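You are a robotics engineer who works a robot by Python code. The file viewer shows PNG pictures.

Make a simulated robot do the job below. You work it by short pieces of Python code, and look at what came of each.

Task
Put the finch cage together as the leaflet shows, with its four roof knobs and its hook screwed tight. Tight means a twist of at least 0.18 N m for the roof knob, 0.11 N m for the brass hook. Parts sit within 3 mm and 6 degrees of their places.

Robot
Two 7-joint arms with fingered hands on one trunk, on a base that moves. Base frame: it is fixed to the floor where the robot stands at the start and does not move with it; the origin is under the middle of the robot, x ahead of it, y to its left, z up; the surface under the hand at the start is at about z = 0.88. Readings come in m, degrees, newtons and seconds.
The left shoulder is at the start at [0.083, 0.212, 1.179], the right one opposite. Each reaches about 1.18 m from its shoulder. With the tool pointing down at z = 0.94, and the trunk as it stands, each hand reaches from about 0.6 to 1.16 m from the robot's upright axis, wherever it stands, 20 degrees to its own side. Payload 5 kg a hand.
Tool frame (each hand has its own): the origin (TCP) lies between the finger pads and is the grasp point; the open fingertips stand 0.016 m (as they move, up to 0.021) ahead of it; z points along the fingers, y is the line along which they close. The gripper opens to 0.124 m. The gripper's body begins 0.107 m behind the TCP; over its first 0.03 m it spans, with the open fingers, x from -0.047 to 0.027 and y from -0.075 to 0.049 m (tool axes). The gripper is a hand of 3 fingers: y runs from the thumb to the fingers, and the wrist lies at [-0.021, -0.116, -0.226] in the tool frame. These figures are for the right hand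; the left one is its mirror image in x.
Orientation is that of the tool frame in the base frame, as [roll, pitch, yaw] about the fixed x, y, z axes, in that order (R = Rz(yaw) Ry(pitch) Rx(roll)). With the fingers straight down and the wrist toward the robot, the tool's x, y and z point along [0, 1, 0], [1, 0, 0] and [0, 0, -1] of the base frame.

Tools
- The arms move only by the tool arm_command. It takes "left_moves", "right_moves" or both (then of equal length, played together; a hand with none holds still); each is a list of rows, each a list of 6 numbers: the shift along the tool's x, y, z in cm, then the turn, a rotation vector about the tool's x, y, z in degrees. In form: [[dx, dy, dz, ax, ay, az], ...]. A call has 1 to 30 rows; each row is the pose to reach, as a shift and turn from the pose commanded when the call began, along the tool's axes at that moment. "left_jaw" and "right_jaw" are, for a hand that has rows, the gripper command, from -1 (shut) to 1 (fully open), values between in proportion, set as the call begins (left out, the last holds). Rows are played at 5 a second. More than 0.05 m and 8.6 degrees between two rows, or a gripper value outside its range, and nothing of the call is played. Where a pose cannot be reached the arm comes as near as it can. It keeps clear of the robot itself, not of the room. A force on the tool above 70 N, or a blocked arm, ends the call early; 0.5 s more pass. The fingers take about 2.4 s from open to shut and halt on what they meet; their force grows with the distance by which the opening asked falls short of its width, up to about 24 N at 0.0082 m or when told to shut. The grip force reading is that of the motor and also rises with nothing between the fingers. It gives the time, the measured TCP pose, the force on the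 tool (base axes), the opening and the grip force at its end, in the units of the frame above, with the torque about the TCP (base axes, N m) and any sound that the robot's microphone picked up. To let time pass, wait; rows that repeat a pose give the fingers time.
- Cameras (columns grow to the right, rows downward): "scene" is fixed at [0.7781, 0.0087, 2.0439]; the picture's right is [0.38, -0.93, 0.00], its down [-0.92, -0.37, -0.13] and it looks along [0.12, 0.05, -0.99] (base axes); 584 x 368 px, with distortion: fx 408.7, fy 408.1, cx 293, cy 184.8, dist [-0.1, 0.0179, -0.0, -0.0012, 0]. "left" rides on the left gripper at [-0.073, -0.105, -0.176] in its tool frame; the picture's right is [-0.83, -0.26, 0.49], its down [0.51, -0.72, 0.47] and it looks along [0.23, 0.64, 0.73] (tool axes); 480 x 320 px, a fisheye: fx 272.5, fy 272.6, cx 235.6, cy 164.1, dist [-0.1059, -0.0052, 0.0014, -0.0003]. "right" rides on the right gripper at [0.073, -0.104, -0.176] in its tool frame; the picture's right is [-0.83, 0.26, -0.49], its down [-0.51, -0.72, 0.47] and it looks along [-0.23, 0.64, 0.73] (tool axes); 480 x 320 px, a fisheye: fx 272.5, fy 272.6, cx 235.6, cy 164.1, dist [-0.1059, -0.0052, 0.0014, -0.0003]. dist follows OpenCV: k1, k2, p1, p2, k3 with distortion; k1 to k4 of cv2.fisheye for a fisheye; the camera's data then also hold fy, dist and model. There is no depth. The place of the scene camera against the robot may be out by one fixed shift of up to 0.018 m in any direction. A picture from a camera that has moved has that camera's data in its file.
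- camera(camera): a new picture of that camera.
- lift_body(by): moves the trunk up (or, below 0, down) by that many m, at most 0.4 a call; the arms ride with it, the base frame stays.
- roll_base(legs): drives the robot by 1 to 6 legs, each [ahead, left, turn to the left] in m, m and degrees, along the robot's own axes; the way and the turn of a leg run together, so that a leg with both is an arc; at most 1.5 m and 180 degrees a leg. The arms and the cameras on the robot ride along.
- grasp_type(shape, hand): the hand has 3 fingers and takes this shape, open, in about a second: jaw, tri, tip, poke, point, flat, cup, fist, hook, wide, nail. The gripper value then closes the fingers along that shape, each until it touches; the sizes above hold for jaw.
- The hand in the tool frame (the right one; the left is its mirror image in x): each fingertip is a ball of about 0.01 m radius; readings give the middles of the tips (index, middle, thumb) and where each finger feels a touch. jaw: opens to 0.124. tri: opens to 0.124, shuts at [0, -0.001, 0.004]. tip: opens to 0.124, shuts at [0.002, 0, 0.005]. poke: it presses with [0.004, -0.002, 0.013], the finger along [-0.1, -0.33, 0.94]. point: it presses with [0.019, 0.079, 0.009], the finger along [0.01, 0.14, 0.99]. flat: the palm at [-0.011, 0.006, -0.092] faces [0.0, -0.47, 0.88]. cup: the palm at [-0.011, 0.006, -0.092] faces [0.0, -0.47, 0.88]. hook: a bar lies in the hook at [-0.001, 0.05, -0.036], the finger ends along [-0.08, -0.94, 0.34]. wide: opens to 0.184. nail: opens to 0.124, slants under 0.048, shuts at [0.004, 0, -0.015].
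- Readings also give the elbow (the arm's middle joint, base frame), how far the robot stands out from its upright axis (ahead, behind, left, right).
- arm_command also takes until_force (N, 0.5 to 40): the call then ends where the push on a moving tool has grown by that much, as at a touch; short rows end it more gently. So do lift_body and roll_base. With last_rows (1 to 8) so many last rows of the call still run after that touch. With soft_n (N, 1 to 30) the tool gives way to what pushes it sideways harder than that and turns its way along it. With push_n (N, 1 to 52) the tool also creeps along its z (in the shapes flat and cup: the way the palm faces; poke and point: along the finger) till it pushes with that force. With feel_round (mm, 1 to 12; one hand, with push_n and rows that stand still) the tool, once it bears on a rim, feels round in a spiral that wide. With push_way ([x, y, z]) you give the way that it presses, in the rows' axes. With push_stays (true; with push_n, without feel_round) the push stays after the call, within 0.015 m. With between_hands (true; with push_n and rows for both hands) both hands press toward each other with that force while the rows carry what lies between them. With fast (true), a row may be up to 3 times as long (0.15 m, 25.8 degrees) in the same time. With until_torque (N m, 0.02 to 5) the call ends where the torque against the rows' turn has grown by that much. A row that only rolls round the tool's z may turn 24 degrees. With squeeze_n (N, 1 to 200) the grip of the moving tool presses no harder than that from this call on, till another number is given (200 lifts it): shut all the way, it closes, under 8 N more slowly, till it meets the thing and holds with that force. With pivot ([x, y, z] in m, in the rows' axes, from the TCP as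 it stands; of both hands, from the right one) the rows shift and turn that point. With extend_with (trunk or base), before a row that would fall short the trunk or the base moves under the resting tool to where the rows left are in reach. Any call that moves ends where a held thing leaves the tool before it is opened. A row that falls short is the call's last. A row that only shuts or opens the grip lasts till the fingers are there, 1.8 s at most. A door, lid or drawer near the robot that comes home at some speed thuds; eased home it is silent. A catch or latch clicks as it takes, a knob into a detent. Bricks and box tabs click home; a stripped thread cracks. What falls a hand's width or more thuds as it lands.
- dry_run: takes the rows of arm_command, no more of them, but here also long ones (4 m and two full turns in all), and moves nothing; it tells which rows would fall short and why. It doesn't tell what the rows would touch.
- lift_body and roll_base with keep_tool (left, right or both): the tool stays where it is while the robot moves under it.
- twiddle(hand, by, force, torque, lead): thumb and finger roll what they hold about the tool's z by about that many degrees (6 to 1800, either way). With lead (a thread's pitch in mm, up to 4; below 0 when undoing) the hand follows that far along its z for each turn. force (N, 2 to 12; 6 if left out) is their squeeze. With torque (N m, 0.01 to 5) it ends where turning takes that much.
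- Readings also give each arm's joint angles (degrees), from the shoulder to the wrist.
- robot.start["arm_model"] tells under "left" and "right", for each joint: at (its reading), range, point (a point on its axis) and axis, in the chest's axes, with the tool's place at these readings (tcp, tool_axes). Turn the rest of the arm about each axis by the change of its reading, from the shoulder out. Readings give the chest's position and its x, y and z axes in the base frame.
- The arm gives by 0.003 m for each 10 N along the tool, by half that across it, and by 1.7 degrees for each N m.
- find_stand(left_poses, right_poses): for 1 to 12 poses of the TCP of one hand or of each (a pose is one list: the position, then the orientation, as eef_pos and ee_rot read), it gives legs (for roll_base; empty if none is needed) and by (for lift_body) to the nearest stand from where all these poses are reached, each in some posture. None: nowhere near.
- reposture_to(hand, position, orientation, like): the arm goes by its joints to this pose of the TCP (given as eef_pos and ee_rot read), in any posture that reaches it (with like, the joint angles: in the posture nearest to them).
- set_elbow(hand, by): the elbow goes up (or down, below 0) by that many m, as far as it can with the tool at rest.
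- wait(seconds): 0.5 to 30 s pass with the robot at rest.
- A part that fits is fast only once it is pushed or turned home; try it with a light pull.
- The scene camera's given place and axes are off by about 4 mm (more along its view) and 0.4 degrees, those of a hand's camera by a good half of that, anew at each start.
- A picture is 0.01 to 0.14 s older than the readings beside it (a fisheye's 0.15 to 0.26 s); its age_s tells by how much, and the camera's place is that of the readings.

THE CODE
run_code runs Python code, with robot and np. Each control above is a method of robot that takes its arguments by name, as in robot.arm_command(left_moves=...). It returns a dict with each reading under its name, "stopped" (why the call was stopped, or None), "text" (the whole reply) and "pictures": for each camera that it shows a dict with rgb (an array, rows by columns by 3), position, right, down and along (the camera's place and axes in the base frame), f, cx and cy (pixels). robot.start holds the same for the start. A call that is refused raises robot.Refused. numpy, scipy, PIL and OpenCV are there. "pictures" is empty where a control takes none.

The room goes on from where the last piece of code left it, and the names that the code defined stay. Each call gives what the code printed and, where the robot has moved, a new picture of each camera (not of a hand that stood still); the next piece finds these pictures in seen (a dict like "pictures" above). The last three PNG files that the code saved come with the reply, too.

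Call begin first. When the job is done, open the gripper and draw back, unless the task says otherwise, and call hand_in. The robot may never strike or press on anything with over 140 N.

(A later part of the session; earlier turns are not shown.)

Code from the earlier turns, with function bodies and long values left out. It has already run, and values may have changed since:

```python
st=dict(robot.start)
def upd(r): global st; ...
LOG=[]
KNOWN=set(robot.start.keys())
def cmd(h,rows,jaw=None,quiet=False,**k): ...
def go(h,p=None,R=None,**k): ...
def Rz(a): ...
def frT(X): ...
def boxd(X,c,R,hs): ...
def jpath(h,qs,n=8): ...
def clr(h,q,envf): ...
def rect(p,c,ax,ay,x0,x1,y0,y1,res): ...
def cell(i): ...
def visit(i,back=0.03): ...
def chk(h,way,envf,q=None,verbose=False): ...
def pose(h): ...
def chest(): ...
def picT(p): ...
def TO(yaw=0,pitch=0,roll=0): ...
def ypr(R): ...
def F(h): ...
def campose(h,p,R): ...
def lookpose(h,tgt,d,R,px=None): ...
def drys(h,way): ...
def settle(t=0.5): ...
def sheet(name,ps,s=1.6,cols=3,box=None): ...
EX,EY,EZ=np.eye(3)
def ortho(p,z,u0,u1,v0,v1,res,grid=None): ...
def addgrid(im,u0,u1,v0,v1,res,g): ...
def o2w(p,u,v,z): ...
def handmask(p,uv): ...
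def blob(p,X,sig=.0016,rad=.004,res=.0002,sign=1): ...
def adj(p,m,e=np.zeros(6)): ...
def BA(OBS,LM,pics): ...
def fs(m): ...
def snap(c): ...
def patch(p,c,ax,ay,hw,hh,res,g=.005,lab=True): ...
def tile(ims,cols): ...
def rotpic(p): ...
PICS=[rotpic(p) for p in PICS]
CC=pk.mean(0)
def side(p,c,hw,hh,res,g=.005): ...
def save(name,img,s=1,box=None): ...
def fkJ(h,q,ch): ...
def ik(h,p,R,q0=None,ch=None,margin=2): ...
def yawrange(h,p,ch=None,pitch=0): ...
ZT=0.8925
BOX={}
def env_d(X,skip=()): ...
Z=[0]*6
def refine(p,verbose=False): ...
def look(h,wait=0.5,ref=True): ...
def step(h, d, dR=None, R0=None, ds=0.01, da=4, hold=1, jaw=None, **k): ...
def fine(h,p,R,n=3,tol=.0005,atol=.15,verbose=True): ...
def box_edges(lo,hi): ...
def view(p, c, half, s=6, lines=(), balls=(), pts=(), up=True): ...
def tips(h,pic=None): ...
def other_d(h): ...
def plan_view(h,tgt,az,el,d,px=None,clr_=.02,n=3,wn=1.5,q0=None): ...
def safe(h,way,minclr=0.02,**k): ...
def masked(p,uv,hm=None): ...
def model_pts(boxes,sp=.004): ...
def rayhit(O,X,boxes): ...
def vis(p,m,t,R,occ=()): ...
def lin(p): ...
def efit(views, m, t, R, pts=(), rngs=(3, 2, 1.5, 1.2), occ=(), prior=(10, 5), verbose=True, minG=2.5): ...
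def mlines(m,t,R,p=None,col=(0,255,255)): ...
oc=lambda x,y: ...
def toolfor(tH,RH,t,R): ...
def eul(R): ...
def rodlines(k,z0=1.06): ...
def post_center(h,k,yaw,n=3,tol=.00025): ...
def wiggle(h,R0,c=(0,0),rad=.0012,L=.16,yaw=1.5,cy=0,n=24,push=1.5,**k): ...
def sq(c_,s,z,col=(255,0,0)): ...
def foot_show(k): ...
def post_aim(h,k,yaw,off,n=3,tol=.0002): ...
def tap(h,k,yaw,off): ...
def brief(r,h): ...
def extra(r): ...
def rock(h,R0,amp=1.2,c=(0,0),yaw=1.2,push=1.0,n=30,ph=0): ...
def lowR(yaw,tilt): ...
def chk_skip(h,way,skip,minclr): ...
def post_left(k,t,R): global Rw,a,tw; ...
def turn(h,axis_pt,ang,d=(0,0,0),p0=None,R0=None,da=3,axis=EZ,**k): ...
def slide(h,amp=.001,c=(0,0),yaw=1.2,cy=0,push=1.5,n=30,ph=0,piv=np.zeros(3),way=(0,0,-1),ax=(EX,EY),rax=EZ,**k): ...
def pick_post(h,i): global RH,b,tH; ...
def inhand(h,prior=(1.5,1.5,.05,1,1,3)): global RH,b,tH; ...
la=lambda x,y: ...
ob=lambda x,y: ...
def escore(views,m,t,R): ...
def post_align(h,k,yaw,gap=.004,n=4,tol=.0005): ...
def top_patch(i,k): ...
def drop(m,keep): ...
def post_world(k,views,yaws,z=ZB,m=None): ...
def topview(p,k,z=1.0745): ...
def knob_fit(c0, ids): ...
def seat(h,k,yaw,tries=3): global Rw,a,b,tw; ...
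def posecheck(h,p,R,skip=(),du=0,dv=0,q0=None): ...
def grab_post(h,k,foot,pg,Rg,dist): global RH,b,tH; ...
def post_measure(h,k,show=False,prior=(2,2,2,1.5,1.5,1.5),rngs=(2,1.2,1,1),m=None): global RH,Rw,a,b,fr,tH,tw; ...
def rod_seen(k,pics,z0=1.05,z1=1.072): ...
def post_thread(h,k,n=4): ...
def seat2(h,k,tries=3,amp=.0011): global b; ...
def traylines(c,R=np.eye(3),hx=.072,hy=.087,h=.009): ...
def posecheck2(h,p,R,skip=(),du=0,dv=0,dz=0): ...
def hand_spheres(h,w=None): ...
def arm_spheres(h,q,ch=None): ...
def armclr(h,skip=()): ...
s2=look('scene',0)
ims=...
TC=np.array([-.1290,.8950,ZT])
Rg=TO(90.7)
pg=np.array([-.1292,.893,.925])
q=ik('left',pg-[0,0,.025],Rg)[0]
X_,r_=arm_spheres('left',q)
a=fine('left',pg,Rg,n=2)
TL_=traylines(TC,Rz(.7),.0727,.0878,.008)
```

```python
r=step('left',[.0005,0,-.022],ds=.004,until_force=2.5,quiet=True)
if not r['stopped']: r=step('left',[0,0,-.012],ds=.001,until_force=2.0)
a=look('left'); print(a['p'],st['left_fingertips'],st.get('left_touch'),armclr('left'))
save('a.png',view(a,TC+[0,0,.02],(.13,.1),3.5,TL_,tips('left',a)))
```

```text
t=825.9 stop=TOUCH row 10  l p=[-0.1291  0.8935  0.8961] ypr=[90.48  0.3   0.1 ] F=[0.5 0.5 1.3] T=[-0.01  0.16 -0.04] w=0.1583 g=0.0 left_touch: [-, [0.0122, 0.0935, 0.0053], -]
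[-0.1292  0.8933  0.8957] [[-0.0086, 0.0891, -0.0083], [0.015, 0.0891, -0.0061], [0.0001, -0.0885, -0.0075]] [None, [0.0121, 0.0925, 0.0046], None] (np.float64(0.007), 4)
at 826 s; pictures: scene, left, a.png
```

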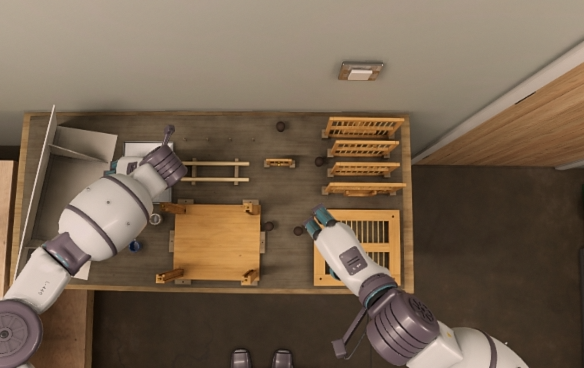

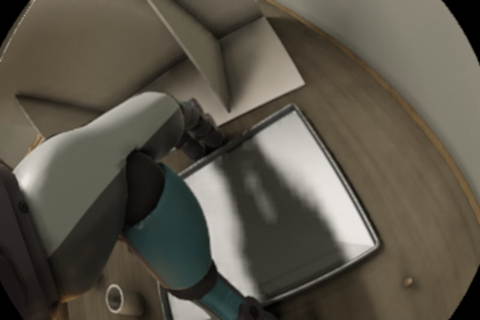

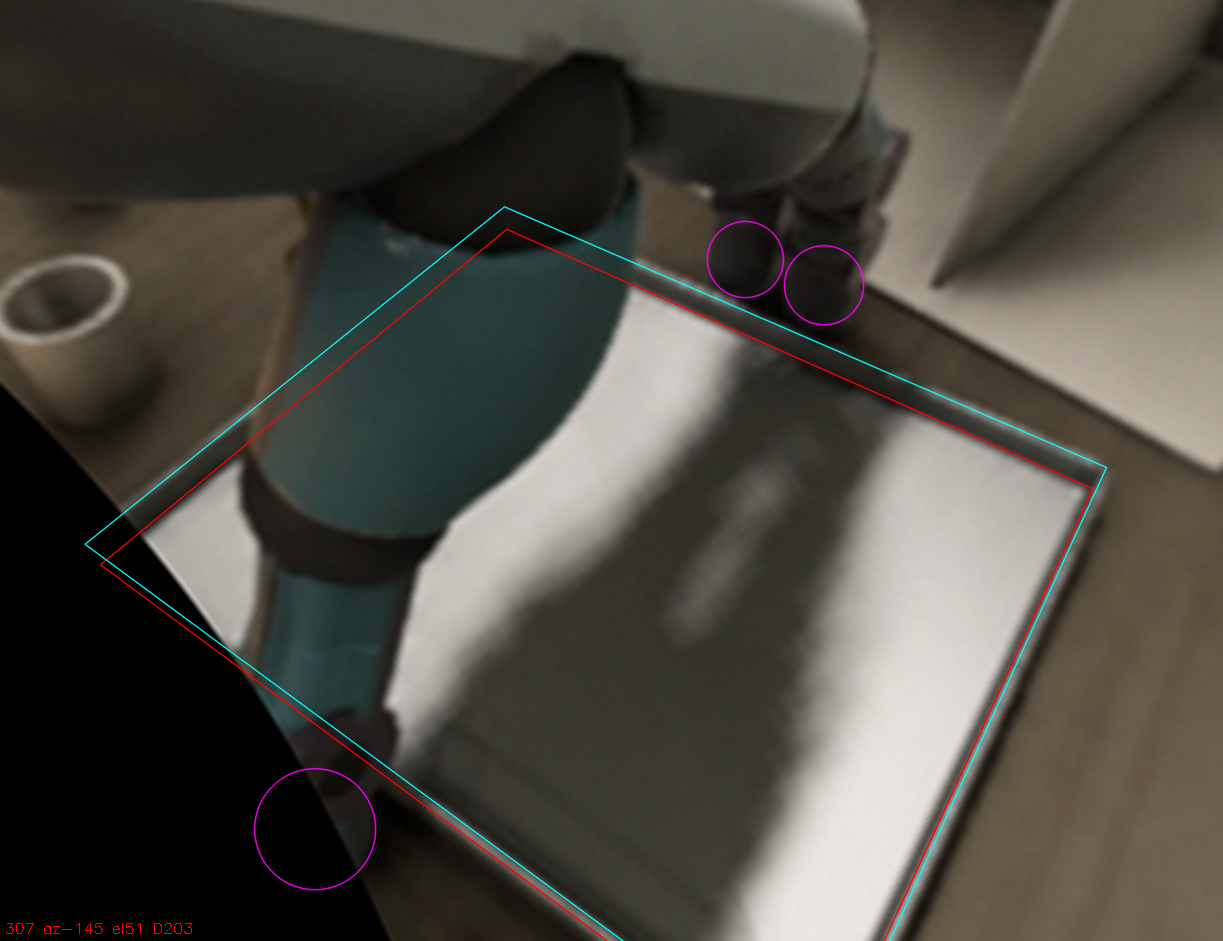

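```python
import inspect,time
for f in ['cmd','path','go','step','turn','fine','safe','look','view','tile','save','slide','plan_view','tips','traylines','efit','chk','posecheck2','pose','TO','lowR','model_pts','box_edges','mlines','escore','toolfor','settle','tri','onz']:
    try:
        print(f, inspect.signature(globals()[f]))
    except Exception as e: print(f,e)
print(BOX.keys())
print(pose('left'),pose('right'))
print({k:v for k,v in st.items() if k not in('pictures','text')})
```

```text
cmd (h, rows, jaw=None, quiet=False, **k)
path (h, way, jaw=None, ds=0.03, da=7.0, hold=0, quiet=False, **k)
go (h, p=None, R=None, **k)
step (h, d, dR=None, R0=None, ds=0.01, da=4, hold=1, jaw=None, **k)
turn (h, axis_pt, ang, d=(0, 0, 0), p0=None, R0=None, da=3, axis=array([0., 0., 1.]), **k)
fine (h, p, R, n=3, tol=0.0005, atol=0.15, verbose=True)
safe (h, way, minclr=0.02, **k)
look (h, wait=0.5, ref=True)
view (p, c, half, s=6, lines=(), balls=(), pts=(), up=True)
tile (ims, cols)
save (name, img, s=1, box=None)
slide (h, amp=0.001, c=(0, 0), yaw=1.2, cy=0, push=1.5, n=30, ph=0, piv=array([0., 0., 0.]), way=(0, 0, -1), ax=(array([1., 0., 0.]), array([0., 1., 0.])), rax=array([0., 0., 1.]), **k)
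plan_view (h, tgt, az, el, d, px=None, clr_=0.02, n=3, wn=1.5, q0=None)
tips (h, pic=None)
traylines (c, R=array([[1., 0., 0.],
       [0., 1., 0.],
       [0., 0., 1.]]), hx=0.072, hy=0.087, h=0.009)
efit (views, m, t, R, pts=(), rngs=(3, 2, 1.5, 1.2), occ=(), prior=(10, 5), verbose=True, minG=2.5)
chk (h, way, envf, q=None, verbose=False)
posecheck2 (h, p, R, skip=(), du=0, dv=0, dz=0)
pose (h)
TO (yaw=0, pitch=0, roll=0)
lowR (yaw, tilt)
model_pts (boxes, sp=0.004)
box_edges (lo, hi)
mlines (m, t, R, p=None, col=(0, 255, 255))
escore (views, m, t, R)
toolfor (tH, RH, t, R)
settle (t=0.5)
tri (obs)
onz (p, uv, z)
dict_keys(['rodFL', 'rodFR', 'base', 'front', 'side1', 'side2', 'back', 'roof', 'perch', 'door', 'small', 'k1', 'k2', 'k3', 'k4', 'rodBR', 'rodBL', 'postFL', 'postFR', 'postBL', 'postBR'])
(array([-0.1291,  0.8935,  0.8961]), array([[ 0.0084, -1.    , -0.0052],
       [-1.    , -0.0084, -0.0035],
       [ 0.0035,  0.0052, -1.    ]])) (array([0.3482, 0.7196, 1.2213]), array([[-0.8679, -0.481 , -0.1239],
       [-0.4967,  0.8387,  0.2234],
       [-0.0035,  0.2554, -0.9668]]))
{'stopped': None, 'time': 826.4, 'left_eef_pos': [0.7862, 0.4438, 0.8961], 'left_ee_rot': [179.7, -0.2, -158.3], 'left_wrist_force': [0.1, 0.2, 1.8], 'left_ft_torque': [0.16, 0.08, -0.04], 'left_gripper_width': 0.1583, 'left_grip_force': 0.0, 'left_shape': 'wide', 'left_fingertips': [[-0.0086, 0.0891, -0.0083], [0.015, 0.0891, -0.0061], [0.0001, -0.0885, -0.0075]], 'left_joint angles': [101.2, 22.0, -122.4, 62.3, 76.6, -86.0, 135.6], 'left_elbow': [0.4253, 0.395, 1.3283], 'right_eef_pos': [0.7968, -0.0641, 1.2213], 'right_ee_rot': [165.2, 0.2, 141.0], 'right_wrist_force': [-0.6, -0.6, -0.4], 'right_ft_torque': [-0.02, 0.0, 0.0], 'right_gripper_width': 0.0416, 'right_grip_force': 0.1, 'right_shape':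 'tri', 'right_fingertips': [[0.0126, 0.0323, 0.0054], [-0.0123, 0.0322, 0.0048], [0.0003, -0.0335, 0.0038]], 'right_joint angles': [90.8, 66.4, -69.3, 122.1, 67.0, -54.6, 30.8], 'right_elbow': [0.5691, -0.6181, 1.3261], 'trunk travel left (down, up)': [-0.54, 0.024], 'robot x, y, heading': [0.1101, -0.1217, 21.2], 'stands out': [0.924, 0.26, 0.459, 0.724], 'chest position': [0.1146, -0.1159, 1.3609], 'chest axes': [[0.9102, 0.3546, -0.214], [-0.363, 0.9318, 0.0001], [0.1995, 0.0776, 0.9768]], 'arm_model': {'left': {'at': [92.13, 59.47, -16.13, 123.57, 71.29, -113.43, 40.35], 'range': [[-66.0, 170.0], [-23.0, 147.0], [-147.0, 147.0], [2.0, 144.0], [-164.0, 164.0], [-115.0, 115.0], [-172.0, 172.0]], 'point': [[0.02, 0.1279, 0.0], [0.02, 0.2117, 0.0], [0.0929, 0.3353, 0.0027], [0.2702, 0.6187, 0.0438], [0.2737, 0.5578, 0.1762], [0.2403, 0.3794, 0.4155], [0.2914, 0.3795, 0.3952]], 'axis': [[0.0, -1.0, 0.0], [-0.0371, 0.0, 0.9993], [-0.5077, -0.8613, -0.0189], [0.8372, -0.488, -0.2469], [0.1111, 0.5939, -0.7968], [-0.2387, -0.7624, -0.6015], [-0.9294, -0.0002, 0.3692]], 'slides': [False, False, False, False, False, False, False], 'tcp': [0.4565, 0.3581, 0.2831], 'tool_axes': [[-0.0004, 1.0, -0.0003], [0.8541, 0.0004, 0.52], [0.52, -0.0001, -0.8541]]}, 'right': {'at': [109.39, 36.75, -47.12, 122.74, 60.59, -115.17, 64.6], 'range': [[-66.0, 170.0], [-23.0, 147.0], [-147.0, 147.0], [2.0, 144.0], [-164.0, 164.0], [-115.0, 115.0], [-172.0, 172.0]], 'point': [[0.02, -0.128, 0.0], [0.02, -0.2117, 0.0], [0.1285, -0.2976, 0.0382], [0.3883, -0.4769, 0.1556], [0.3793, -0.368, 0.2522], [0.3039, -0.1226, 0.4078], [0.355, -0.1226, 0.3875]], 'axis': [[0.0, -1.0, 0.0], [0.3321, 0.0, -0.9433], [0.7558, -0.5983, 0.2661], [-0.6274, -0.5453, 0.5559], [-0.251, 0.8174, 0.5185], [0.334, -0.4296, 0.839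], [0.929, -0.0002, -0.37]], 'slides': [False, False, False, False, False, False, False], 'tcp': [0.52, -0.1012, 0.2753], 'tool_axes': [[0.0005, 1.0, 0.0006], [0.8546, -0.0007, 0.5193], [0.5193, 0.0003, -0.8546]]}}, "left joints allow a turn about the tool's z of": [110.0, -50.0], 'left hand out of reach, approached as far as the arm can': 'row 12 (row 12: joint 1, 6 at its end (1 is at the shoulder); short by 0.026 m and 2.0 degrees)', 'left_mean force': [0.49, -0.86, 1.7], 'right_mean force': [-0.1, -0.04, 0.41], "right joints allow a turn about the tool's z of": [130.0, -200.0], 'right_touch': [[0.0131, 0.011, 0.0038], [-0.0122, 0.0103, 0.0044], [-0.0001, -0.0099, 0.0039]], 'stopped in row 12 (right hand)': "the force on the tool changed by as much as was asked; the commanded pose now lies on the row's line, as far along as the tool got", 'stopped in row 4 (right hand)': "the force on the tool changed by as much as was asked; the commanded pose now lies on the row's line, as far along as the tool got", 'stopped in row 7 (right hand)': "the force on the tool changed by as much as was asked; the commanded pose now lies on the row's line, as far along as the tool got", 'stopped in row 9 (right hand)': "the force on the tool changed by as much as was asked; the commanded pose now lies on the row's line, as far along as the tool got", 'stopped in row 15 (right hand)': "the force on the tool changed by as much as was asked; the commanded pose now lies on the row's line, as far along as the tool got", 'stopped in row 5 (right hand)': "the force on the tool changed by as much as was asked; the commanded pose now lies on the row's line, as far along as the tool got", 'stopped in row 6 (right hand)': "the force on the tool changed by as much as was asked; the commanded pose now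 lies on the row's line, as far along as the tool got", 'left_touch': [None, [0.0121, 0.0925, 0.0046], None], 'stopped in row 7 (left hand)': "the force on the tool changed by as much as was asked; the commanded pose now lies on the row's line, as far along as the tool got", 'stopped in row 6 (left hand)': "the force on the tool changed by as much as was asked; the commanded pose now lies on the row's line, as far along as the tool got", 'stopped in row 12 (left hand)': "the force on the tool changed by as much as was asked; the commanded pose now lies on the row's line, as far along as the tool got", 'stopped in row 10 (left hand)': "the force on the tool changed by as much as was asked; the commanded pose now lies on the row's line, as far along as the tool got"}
at 826 s; pictures: none, as the robot has not moved
```

```python
a=look('left'); s=look('scene')
save('a.png',a['rgb'],2); save('s.png',s['rgb'],2)
```

```text
at 827 s; pictures: scene, a.png, s.png
```

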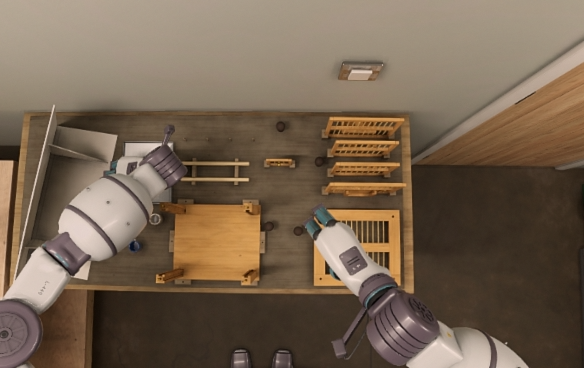

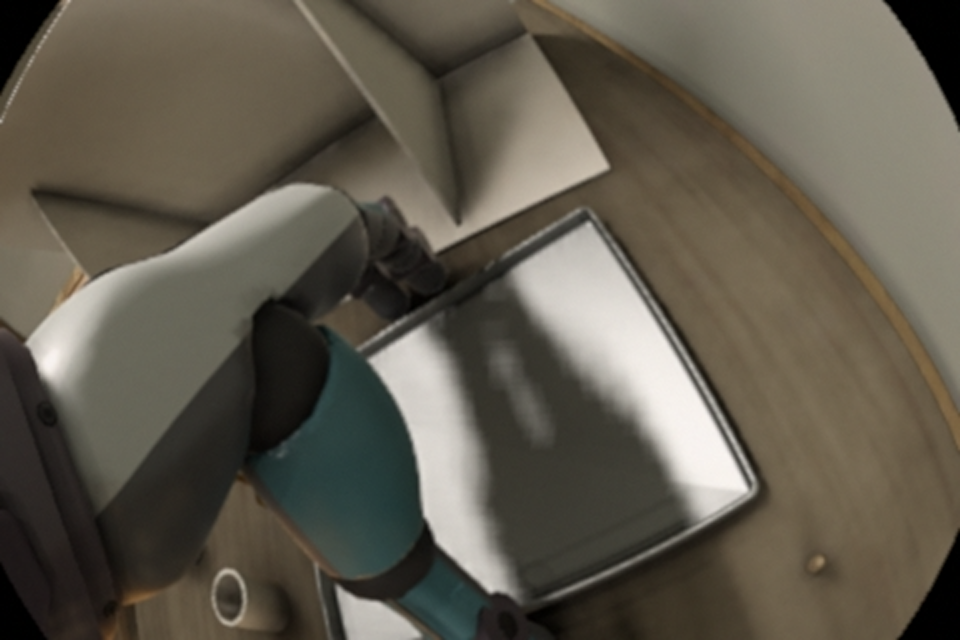

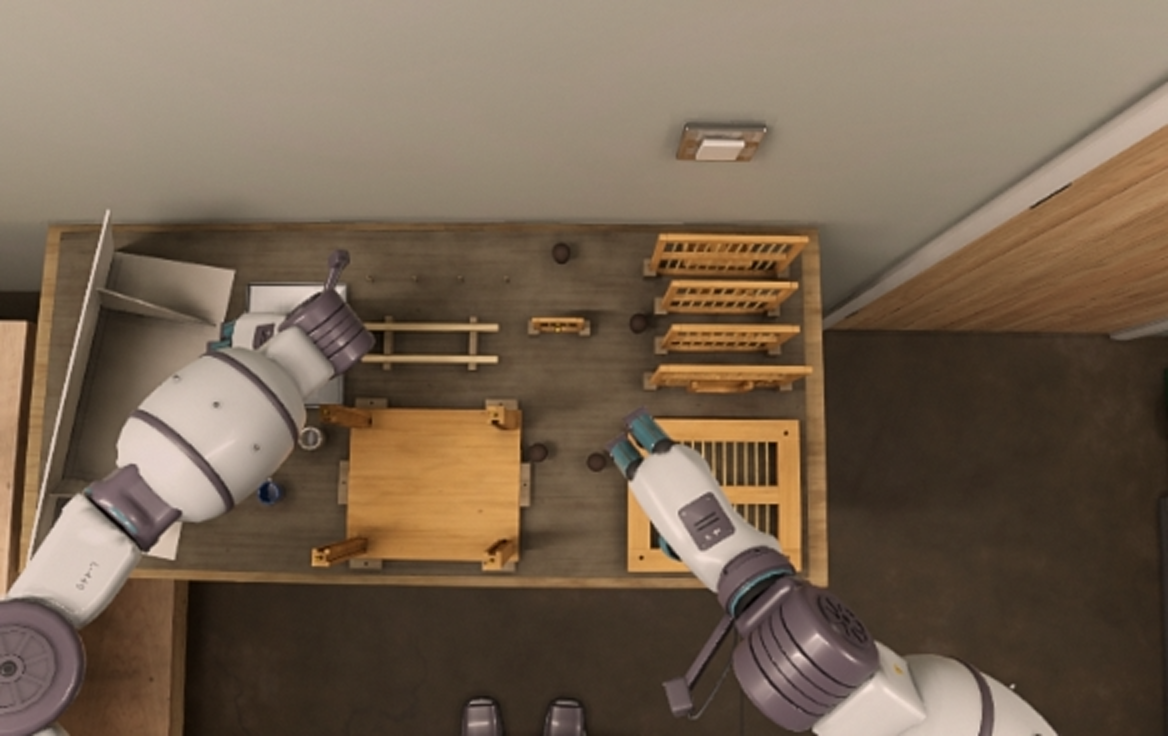

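```python
TCc=np.array([TC[0],TC[1],ZT]); L=traylines(TCc,Rz(.7),.0735,.0885)
save('v.png',view(a,TCc,(.13,.11),4,L,tips('left',a)))
print(a['p'],ypr(a['R']),a.get('nlm'))
```

```text
[-0.1291  0.8936  0.8955] [90.47  0.31  0.02] 0
at 827 s; pictures: v.png
```

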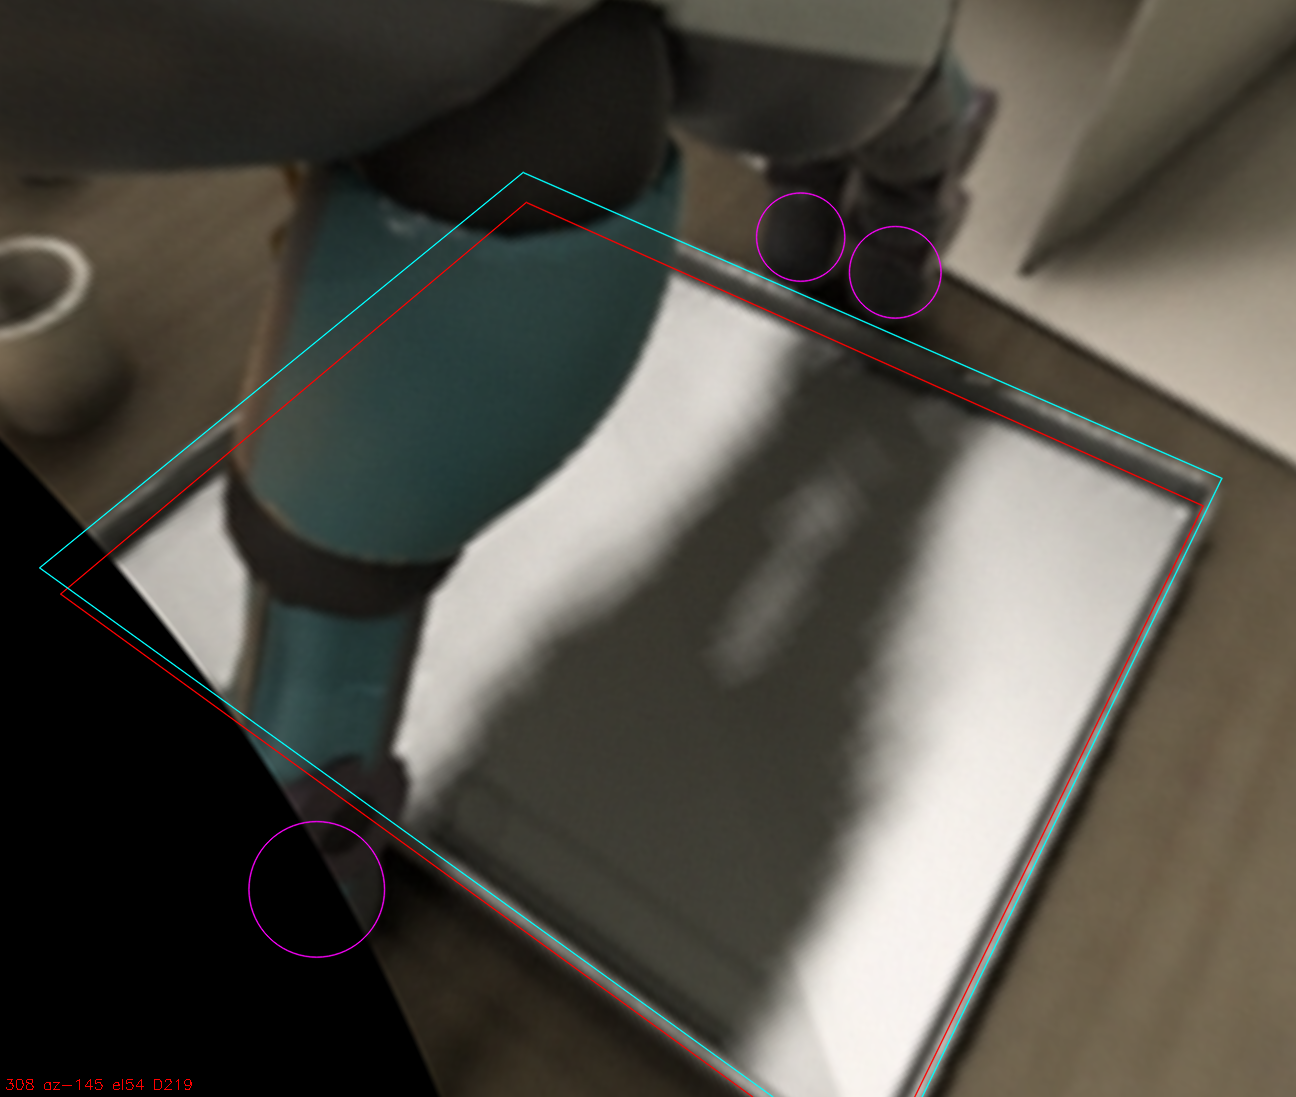

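```python
step('left',[.0008,0,.004],quiet=True)
print(pose('left')[0])
r=cmd('left',[Z]*5,jaw=0.62,squeeze_n=10)
print(st['left_fingertips'],r.get('left_touch'))
r=cmd('left',[Z]*6,jaw=0.45,squeeze_n=10)
print(st['left_fingertips'],r.get('left_touch'))
a=look('left'); print(a['p'])
save('v.png',view(a,TCc,(.13,.11),4,L,tips('left',a)))
```

```text
[-0.1272  0.8932  0.8984]
t=829.8 stop=None l p=[-0.127   0.8935  0.8989] ypr=[90.48  0.2  -0.  ] F=[0.7 0.5 0.2] T=[0.06 0.03 0.01] w=0.1494 g=0.1 left_mean force: [0.08, 0.02, 0.29] | left_touch: [-, [0.0097, 0.0879, 0.0075], -] | right_mean force: [0.24, -0.14, 0.14]
[[-0.0083, 0.0842, -0.0043], [0.0159, 0.0838, -0.0029], [-0.0006, -0.0845, -0.0052]] [None, [0.0097, 0.0879, 0.0075], None]
t=831.4 stop=None l p=[-0.1287  0.8927  0.901 ] ypr=[90.58  0.5   0.  ] F=[-0.9  1.1  4.2] T=[ 0.01  0.11 -0.05] w=0.1437 g=10.2 left_mean force: [-0.12, 0.43, 3.69] | left_touch: [[-0.0089, 0.0733, -0.001], [0.0142, 0.0781, 0.004], [-0.0004, -0.0742, -0.0018]] | right_mean force: [-0.1, 0.05, 0.29]
[[-0.0095, 0.0794, -0.0011], [0.0158, 0.0815, -0.001], [-0.0012, -0.0816, -0.0039]] [[-0.0089, 0.0733, -0.001], [0.0142, 0.0781, 0.004], [-0.0004, -0.0742, -0.0018]]
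[-0.1282  0.8929  0.9007]
at 832 s; pictures: scene, left, v.png
```

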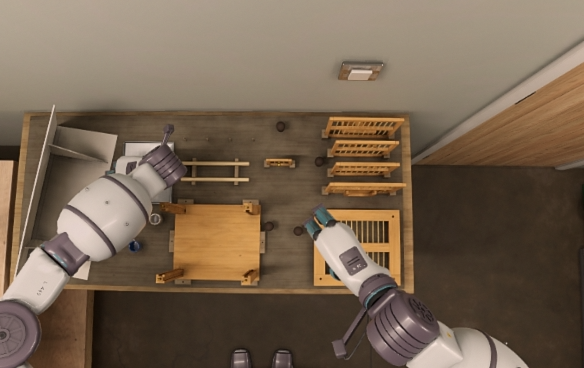

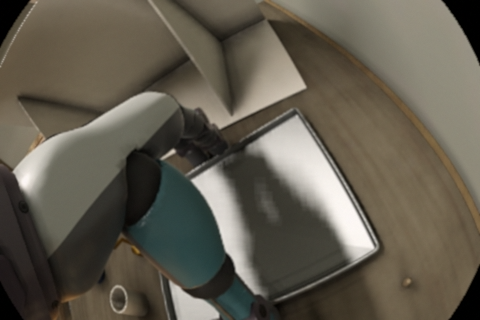

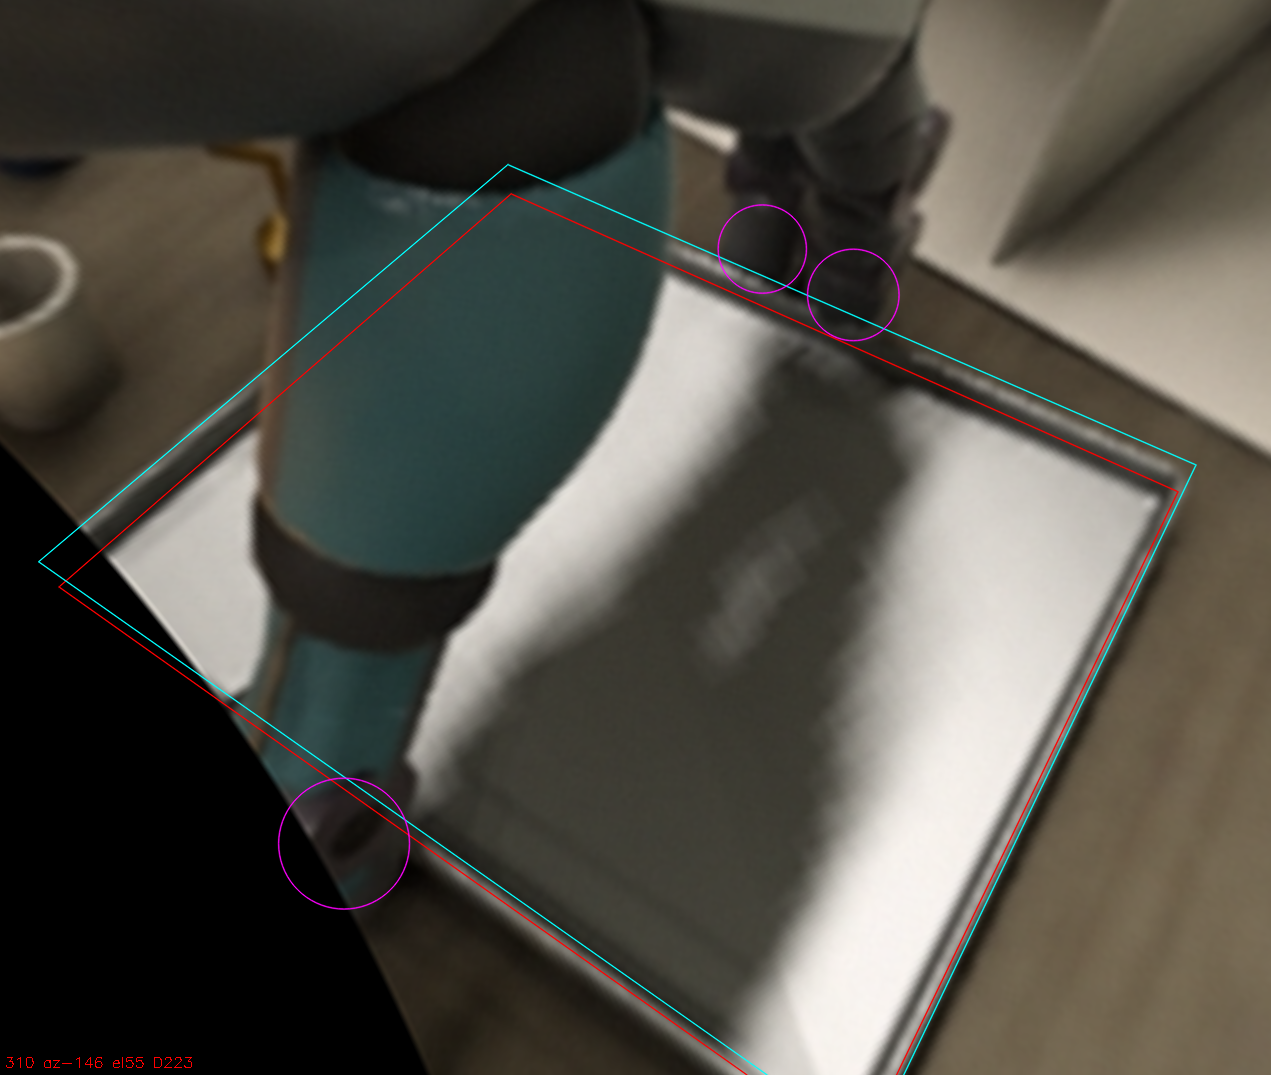

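```python
r=step('left',[0,0,.008],ds=.002,hold=3)
print(st['left_fingertips'],r.get('left_touch'))
a=look('left'); print(a['p'])
L=traylines(TCc+[0.0008,0,.006],Rz(.7),.0735,.0885)
save('v.png',view(a,TCc,(.13,.11),4,L,tips('left',a)))
r=upd(robot.wait(seconds=1.5)); print(r['text'][:600])
```

```text
t=833.4 stop=None l p=[-0.1275  0.8918  0.9079] ypr=[90.48  0.2  -0.1 ] F=[ 0.2  0.2 -1.3] T=[-0.03 -0.04 -0.01] w=0.1436 g=9.9 left_mean force: [-0.23, -0.22, -0.97] | left_touch: [[-0.0094, 0.0736, -0.001], [0.0153, 0.0737, -0.0012], [-0.0006, -0.0739, -0.002]] | right_mean force: [0.16, -0.19, 0.05]
[[-0.0095, 0.0794, -0.0011], [0.0158, 0.0815, -0.001], [-0.0012, -0.0816, -0.0039]] [[-0.0094, 0.0736, -0.001], [0.0153, 0.0737, -0.0012], [-0.0006, -0.0739, -0.002]]
[-0.1278  0.8931  0.9073]
time: 835.4
left_eef_pos: [0.7852, 0.4416, 0.9076]
left_ee_rot: [179.8, 0.1, -158.3]
left_wrist_force: [0.0, -0.5, -0.3]
left_mean force: [0.16, -0.11, -1.0]
left_ft_torque: [0.0, -0.02, 0.02]
left_gripper_width: 0.1436
left_grip_force: 9.9
left_shape: wide
left_fingertips: [[-0.0095, 0.0794, -0.0011], [0.0158, 0.0815, -0.001], [-0.0012, -0.0816, -0.0039]]
left_touch: [[-0.0091, 0.0729, -0.0005], [0.0158, 0.0729, -0.0016], [-0.001, -0.074, -0.0007]]
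left_joint angles: [102.0, 22.6, -121.9, 63.3, 76.7, -86.6, 135.5]
left_elbow: [0.4211, 0.3976, 1.3352]
right_eef_pos: [0.7961, -0.0629, 1.2217]
r
at 835 s; pictures: scene, left, v.png
```

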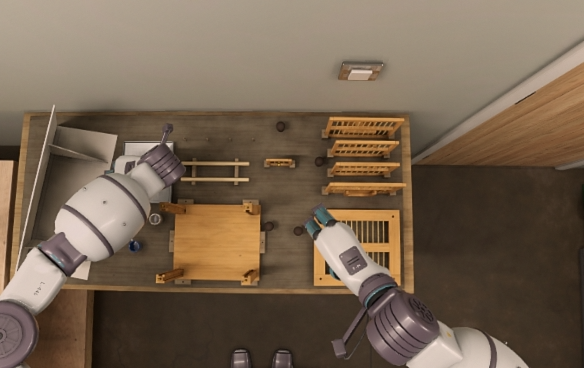

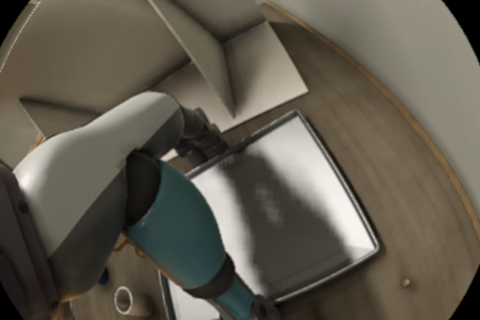

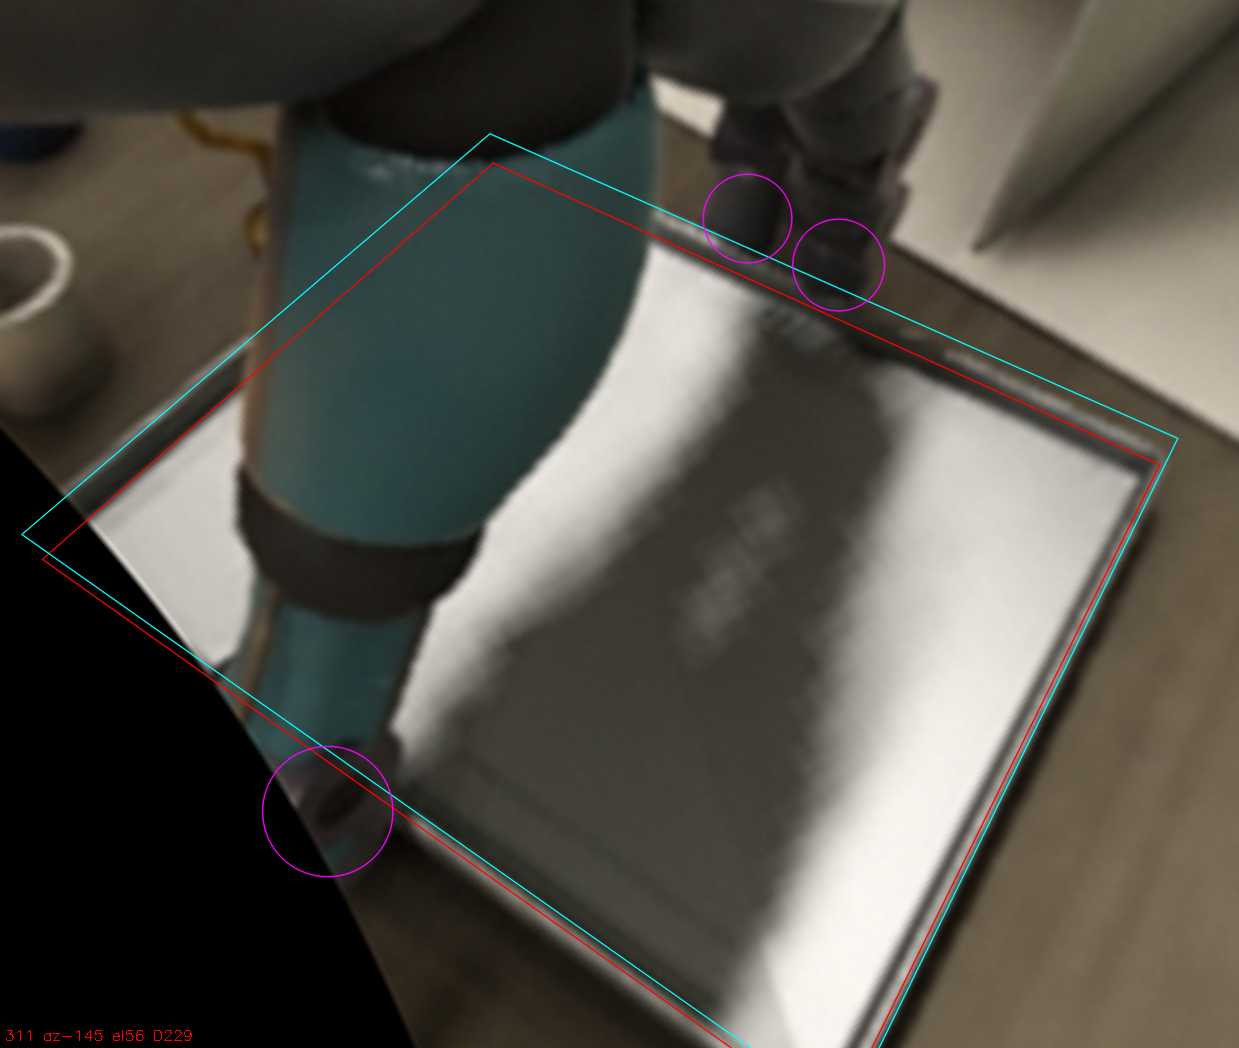

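```python
r=step('left',[0,0,.04],ds=.008,hold=1)
p0,R0=pose('left')
way=[(np.array([-0.128,0.893,1.125]),TO(90.5)),(np.array([-0.03,0.80,1.13]),TO(45)),(np.array([CC[0],CC[1],1.13]),TO(0))]
print(drys('left',way))
print(chk('left',way,other_d('left')))
for h_,p_ in (('left',[CC[0],CC[1],.913]),):
    posecheck2(h_,p_,TO(0),skip=('base',))
a=look('left')
save('a.png',a['rgb'],2)
```

```text
t=836.9 stop=None l p=[-0.1279  0.8927  0.948 ] ypr=[90.48  0.3  -0.1 ] F=[ 0.7  0.6 -1.9] T=[0. 0. 0.] w=0.143 g=9.9 left_touch: [[-0.0082, 0.0722, -0.0006], [0.0154, 0.0731, -0.0012], [0.0003, -0.0759, -0.0012]]
['every row is in reach', 'left fingertips at the last pose, as now bent (base frame): [[0.762, 0.202, 1.131], [0.754, 0.225, 1.131], [0.607, 0.151, 1.134]]']
((np.float64(0.036), 2), np.float64(0.0), array([ 126.,   39., -118.,  121.,   60.,  -66.,   91.]))
left [0.078 0.702 0.913] [-0.  0.  0.] 0 0 [ 73.  41. -83. 114.  29. -77.  77.] e0 clr 0.012@11 [ 104.   36. -120.  114.   36.  -63.  100.] e0 clr 0.012@11
at 837 s; pictures: scene, left, a.png
```

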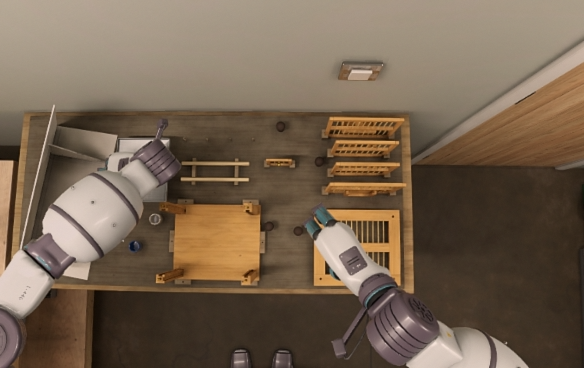

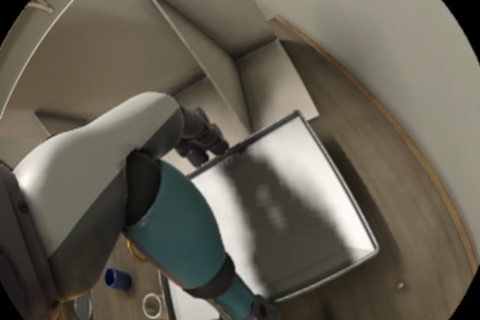

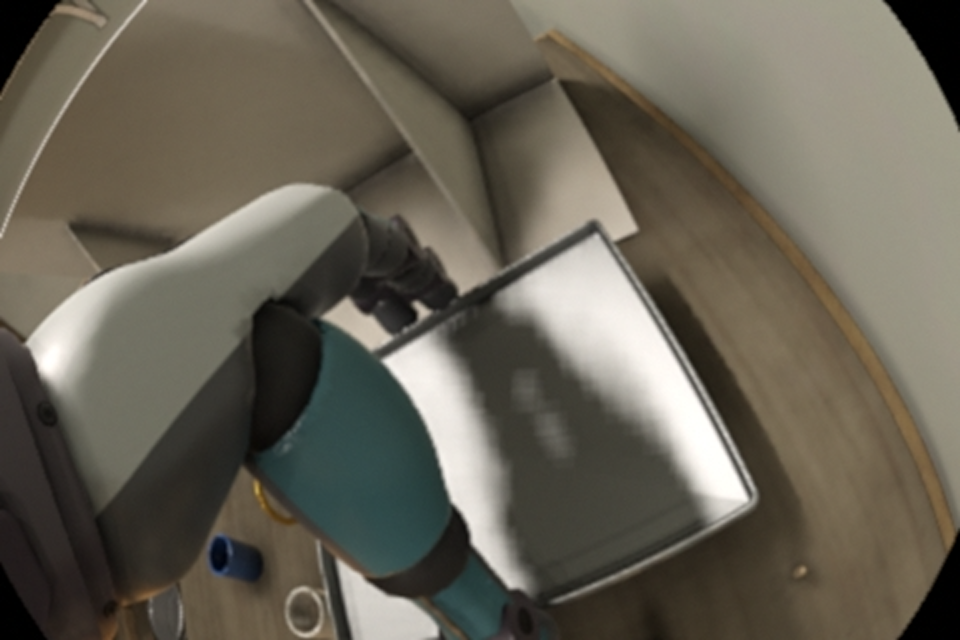

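```python
r=safe('left',way[:1],ds=.015)
r=safe('left',way[1:],ds=.012,da=3.5)
a=look('left'); print(a['p'],ypr(a['R']),a.get('nlm'))
save('a.png',a['rgb'],2)
```

```text
t=840.3 stop=None l p=[-0.1297  0.893   1.1236] ypr=[90.58  0.2  -0.1 ] F=[ 0.3 -0.3 -1.4] T=[ 0.01  0.01 -0.01] w=0.1426 g=10.6 left_touch: [[-0.0092, 0.0729, 0.0], [0.0162, 0.0727, 0.0003], [-0.0007, -0.0738, -0.0005]]
   clr plan (np.float64(0.045), 3) now (np.float64(0.045), 3) q [117.0, 26.9, -117.9, 71.1, 81.4, -99.1, 130.2]
t=846.1 stop=None l p=[0.0799 0.7036 1.1322] ypr=[ 0.38  0.1  -0.3 ] F=[ 0.1 -0.8 -0.7] T=[-0.   -0.03 -0.03] w=0.1416 g=10.0 left_touch: [[-0.0081, 0.0727, 0.0017], [0.0157, 0.0735, -0.0015], [-0.0009, -0.0736, 0.0]]
   clr plan (np.float64(0.035), 2) now (np.float64(0.081), 1) q [126.8, 39.0, -117.7, 121.2, 60.3, -66.2, 91.6]
[0.0794 0.7036 1.1317] [ 0.45  0.11 -0.39] 4
at 847 s; pictures: scene, left, a.png
```

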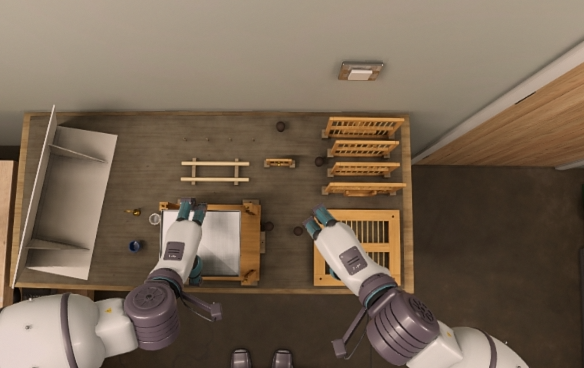

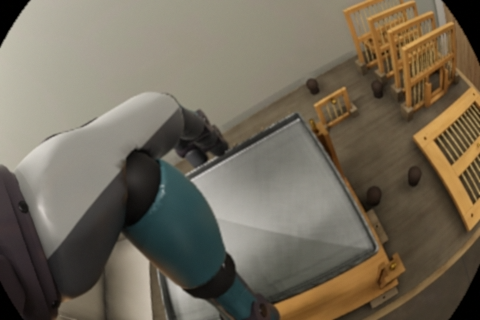

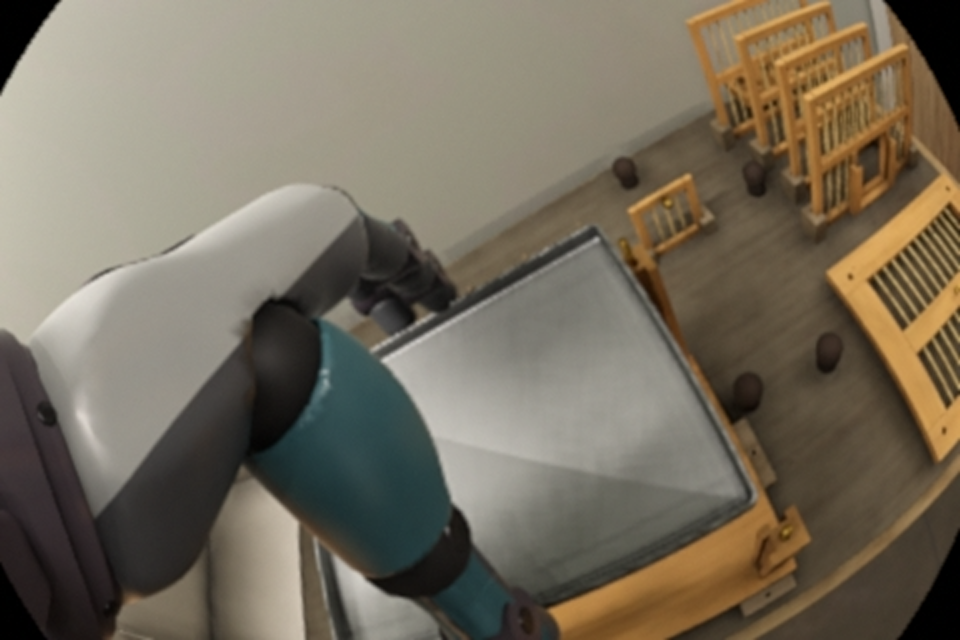

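```python
hx,hy,hh,tk=.0885,.0735,.009,.002
mtray=model_pts([([-hx,-hy,0],[hx,hy,.0015]),([-hx,-hy,0],[hx,-hy+tk,hh]),([-hx,hy-tk,0],[hx,hy,hh]),([-hx,-hy,0],[-hx+tk,hy,hh]),([hx-tk,-hy,0],[hx,hy,hh])])
s=look('scene')
c0=a['p']+[0.002,0,-.0075]
L=traylines(c0,Rz(.6),hx,hy)
save('v.png',tile([view(a,c0,(.13,.11),3,L,tips('left',a)),view(s,c0,(.13,.11),7,L)],2))
print(st['left_fingertips'],st['left_touch'])
```

```text
[[-0.0078, 0.0799, -0.0014], [0.0156, 0.0808, 0.0], [-0.0009, -0.0822, -0.003]] [[-0.008, 0.0728, 0.0005], [0.016, 0.0731, 0.0006], [-0.0007, -0.0741, -0.0001]]
at 847 s; pictures: scene, v.png
```

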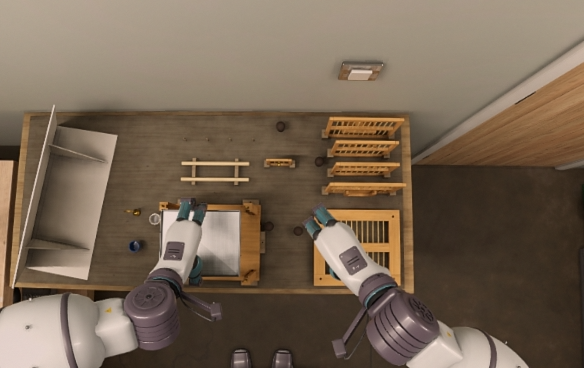

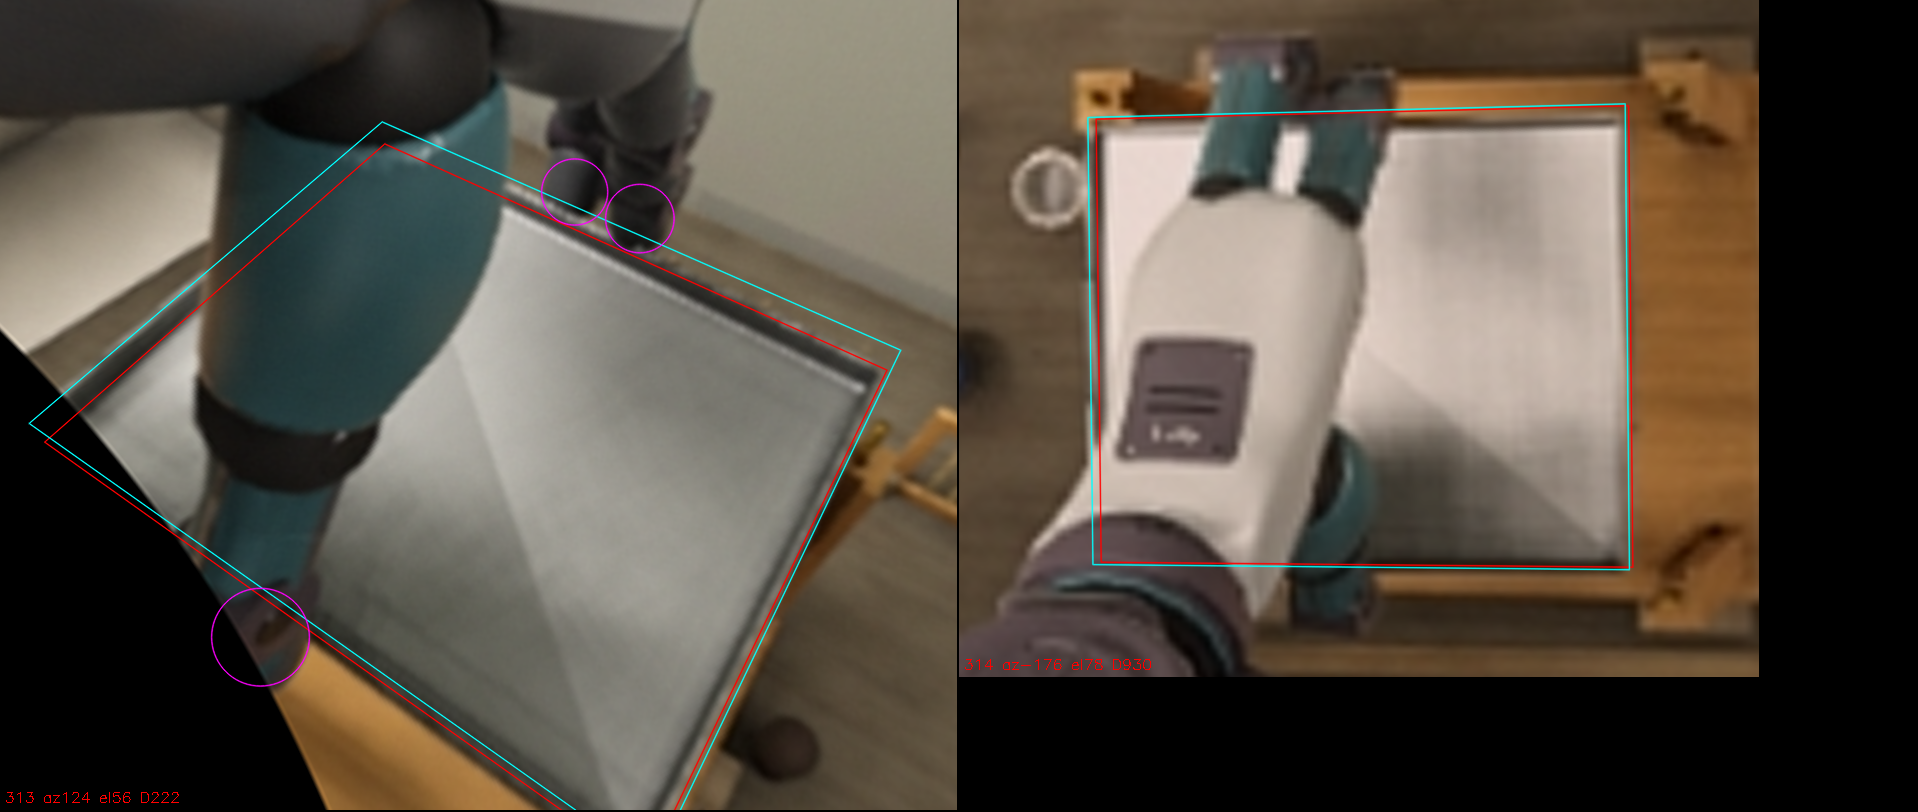

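```python
t,R=efit([(a,None),(s,None)],mtray,c0+[0,-.001,-.002],Rz(-.5),rngs=(4,3,2,1.5,1.2))
print(t,eul(R), t-a['p'])
L=traylines(t,R,hx,hy)
save('v.png',tile([view(a,c0,(.13,.11),3,L,tips('left',a)),view(s,c0,(.13,.11),7,L)],2))
```

```text
efit n [171, 256] med px 0.37 d [-0.49 -1.84  1.06 -5.02 -1.78  0.26] sd [0.03 0.09 0.16 0.18 0.15 0.05]
[0.081  0.7004 1.1233] [-0.31 -5.01 -1.82] [ 0.0017 -0.0032 -0.0084]
at 847 s; pictures: v.png
```

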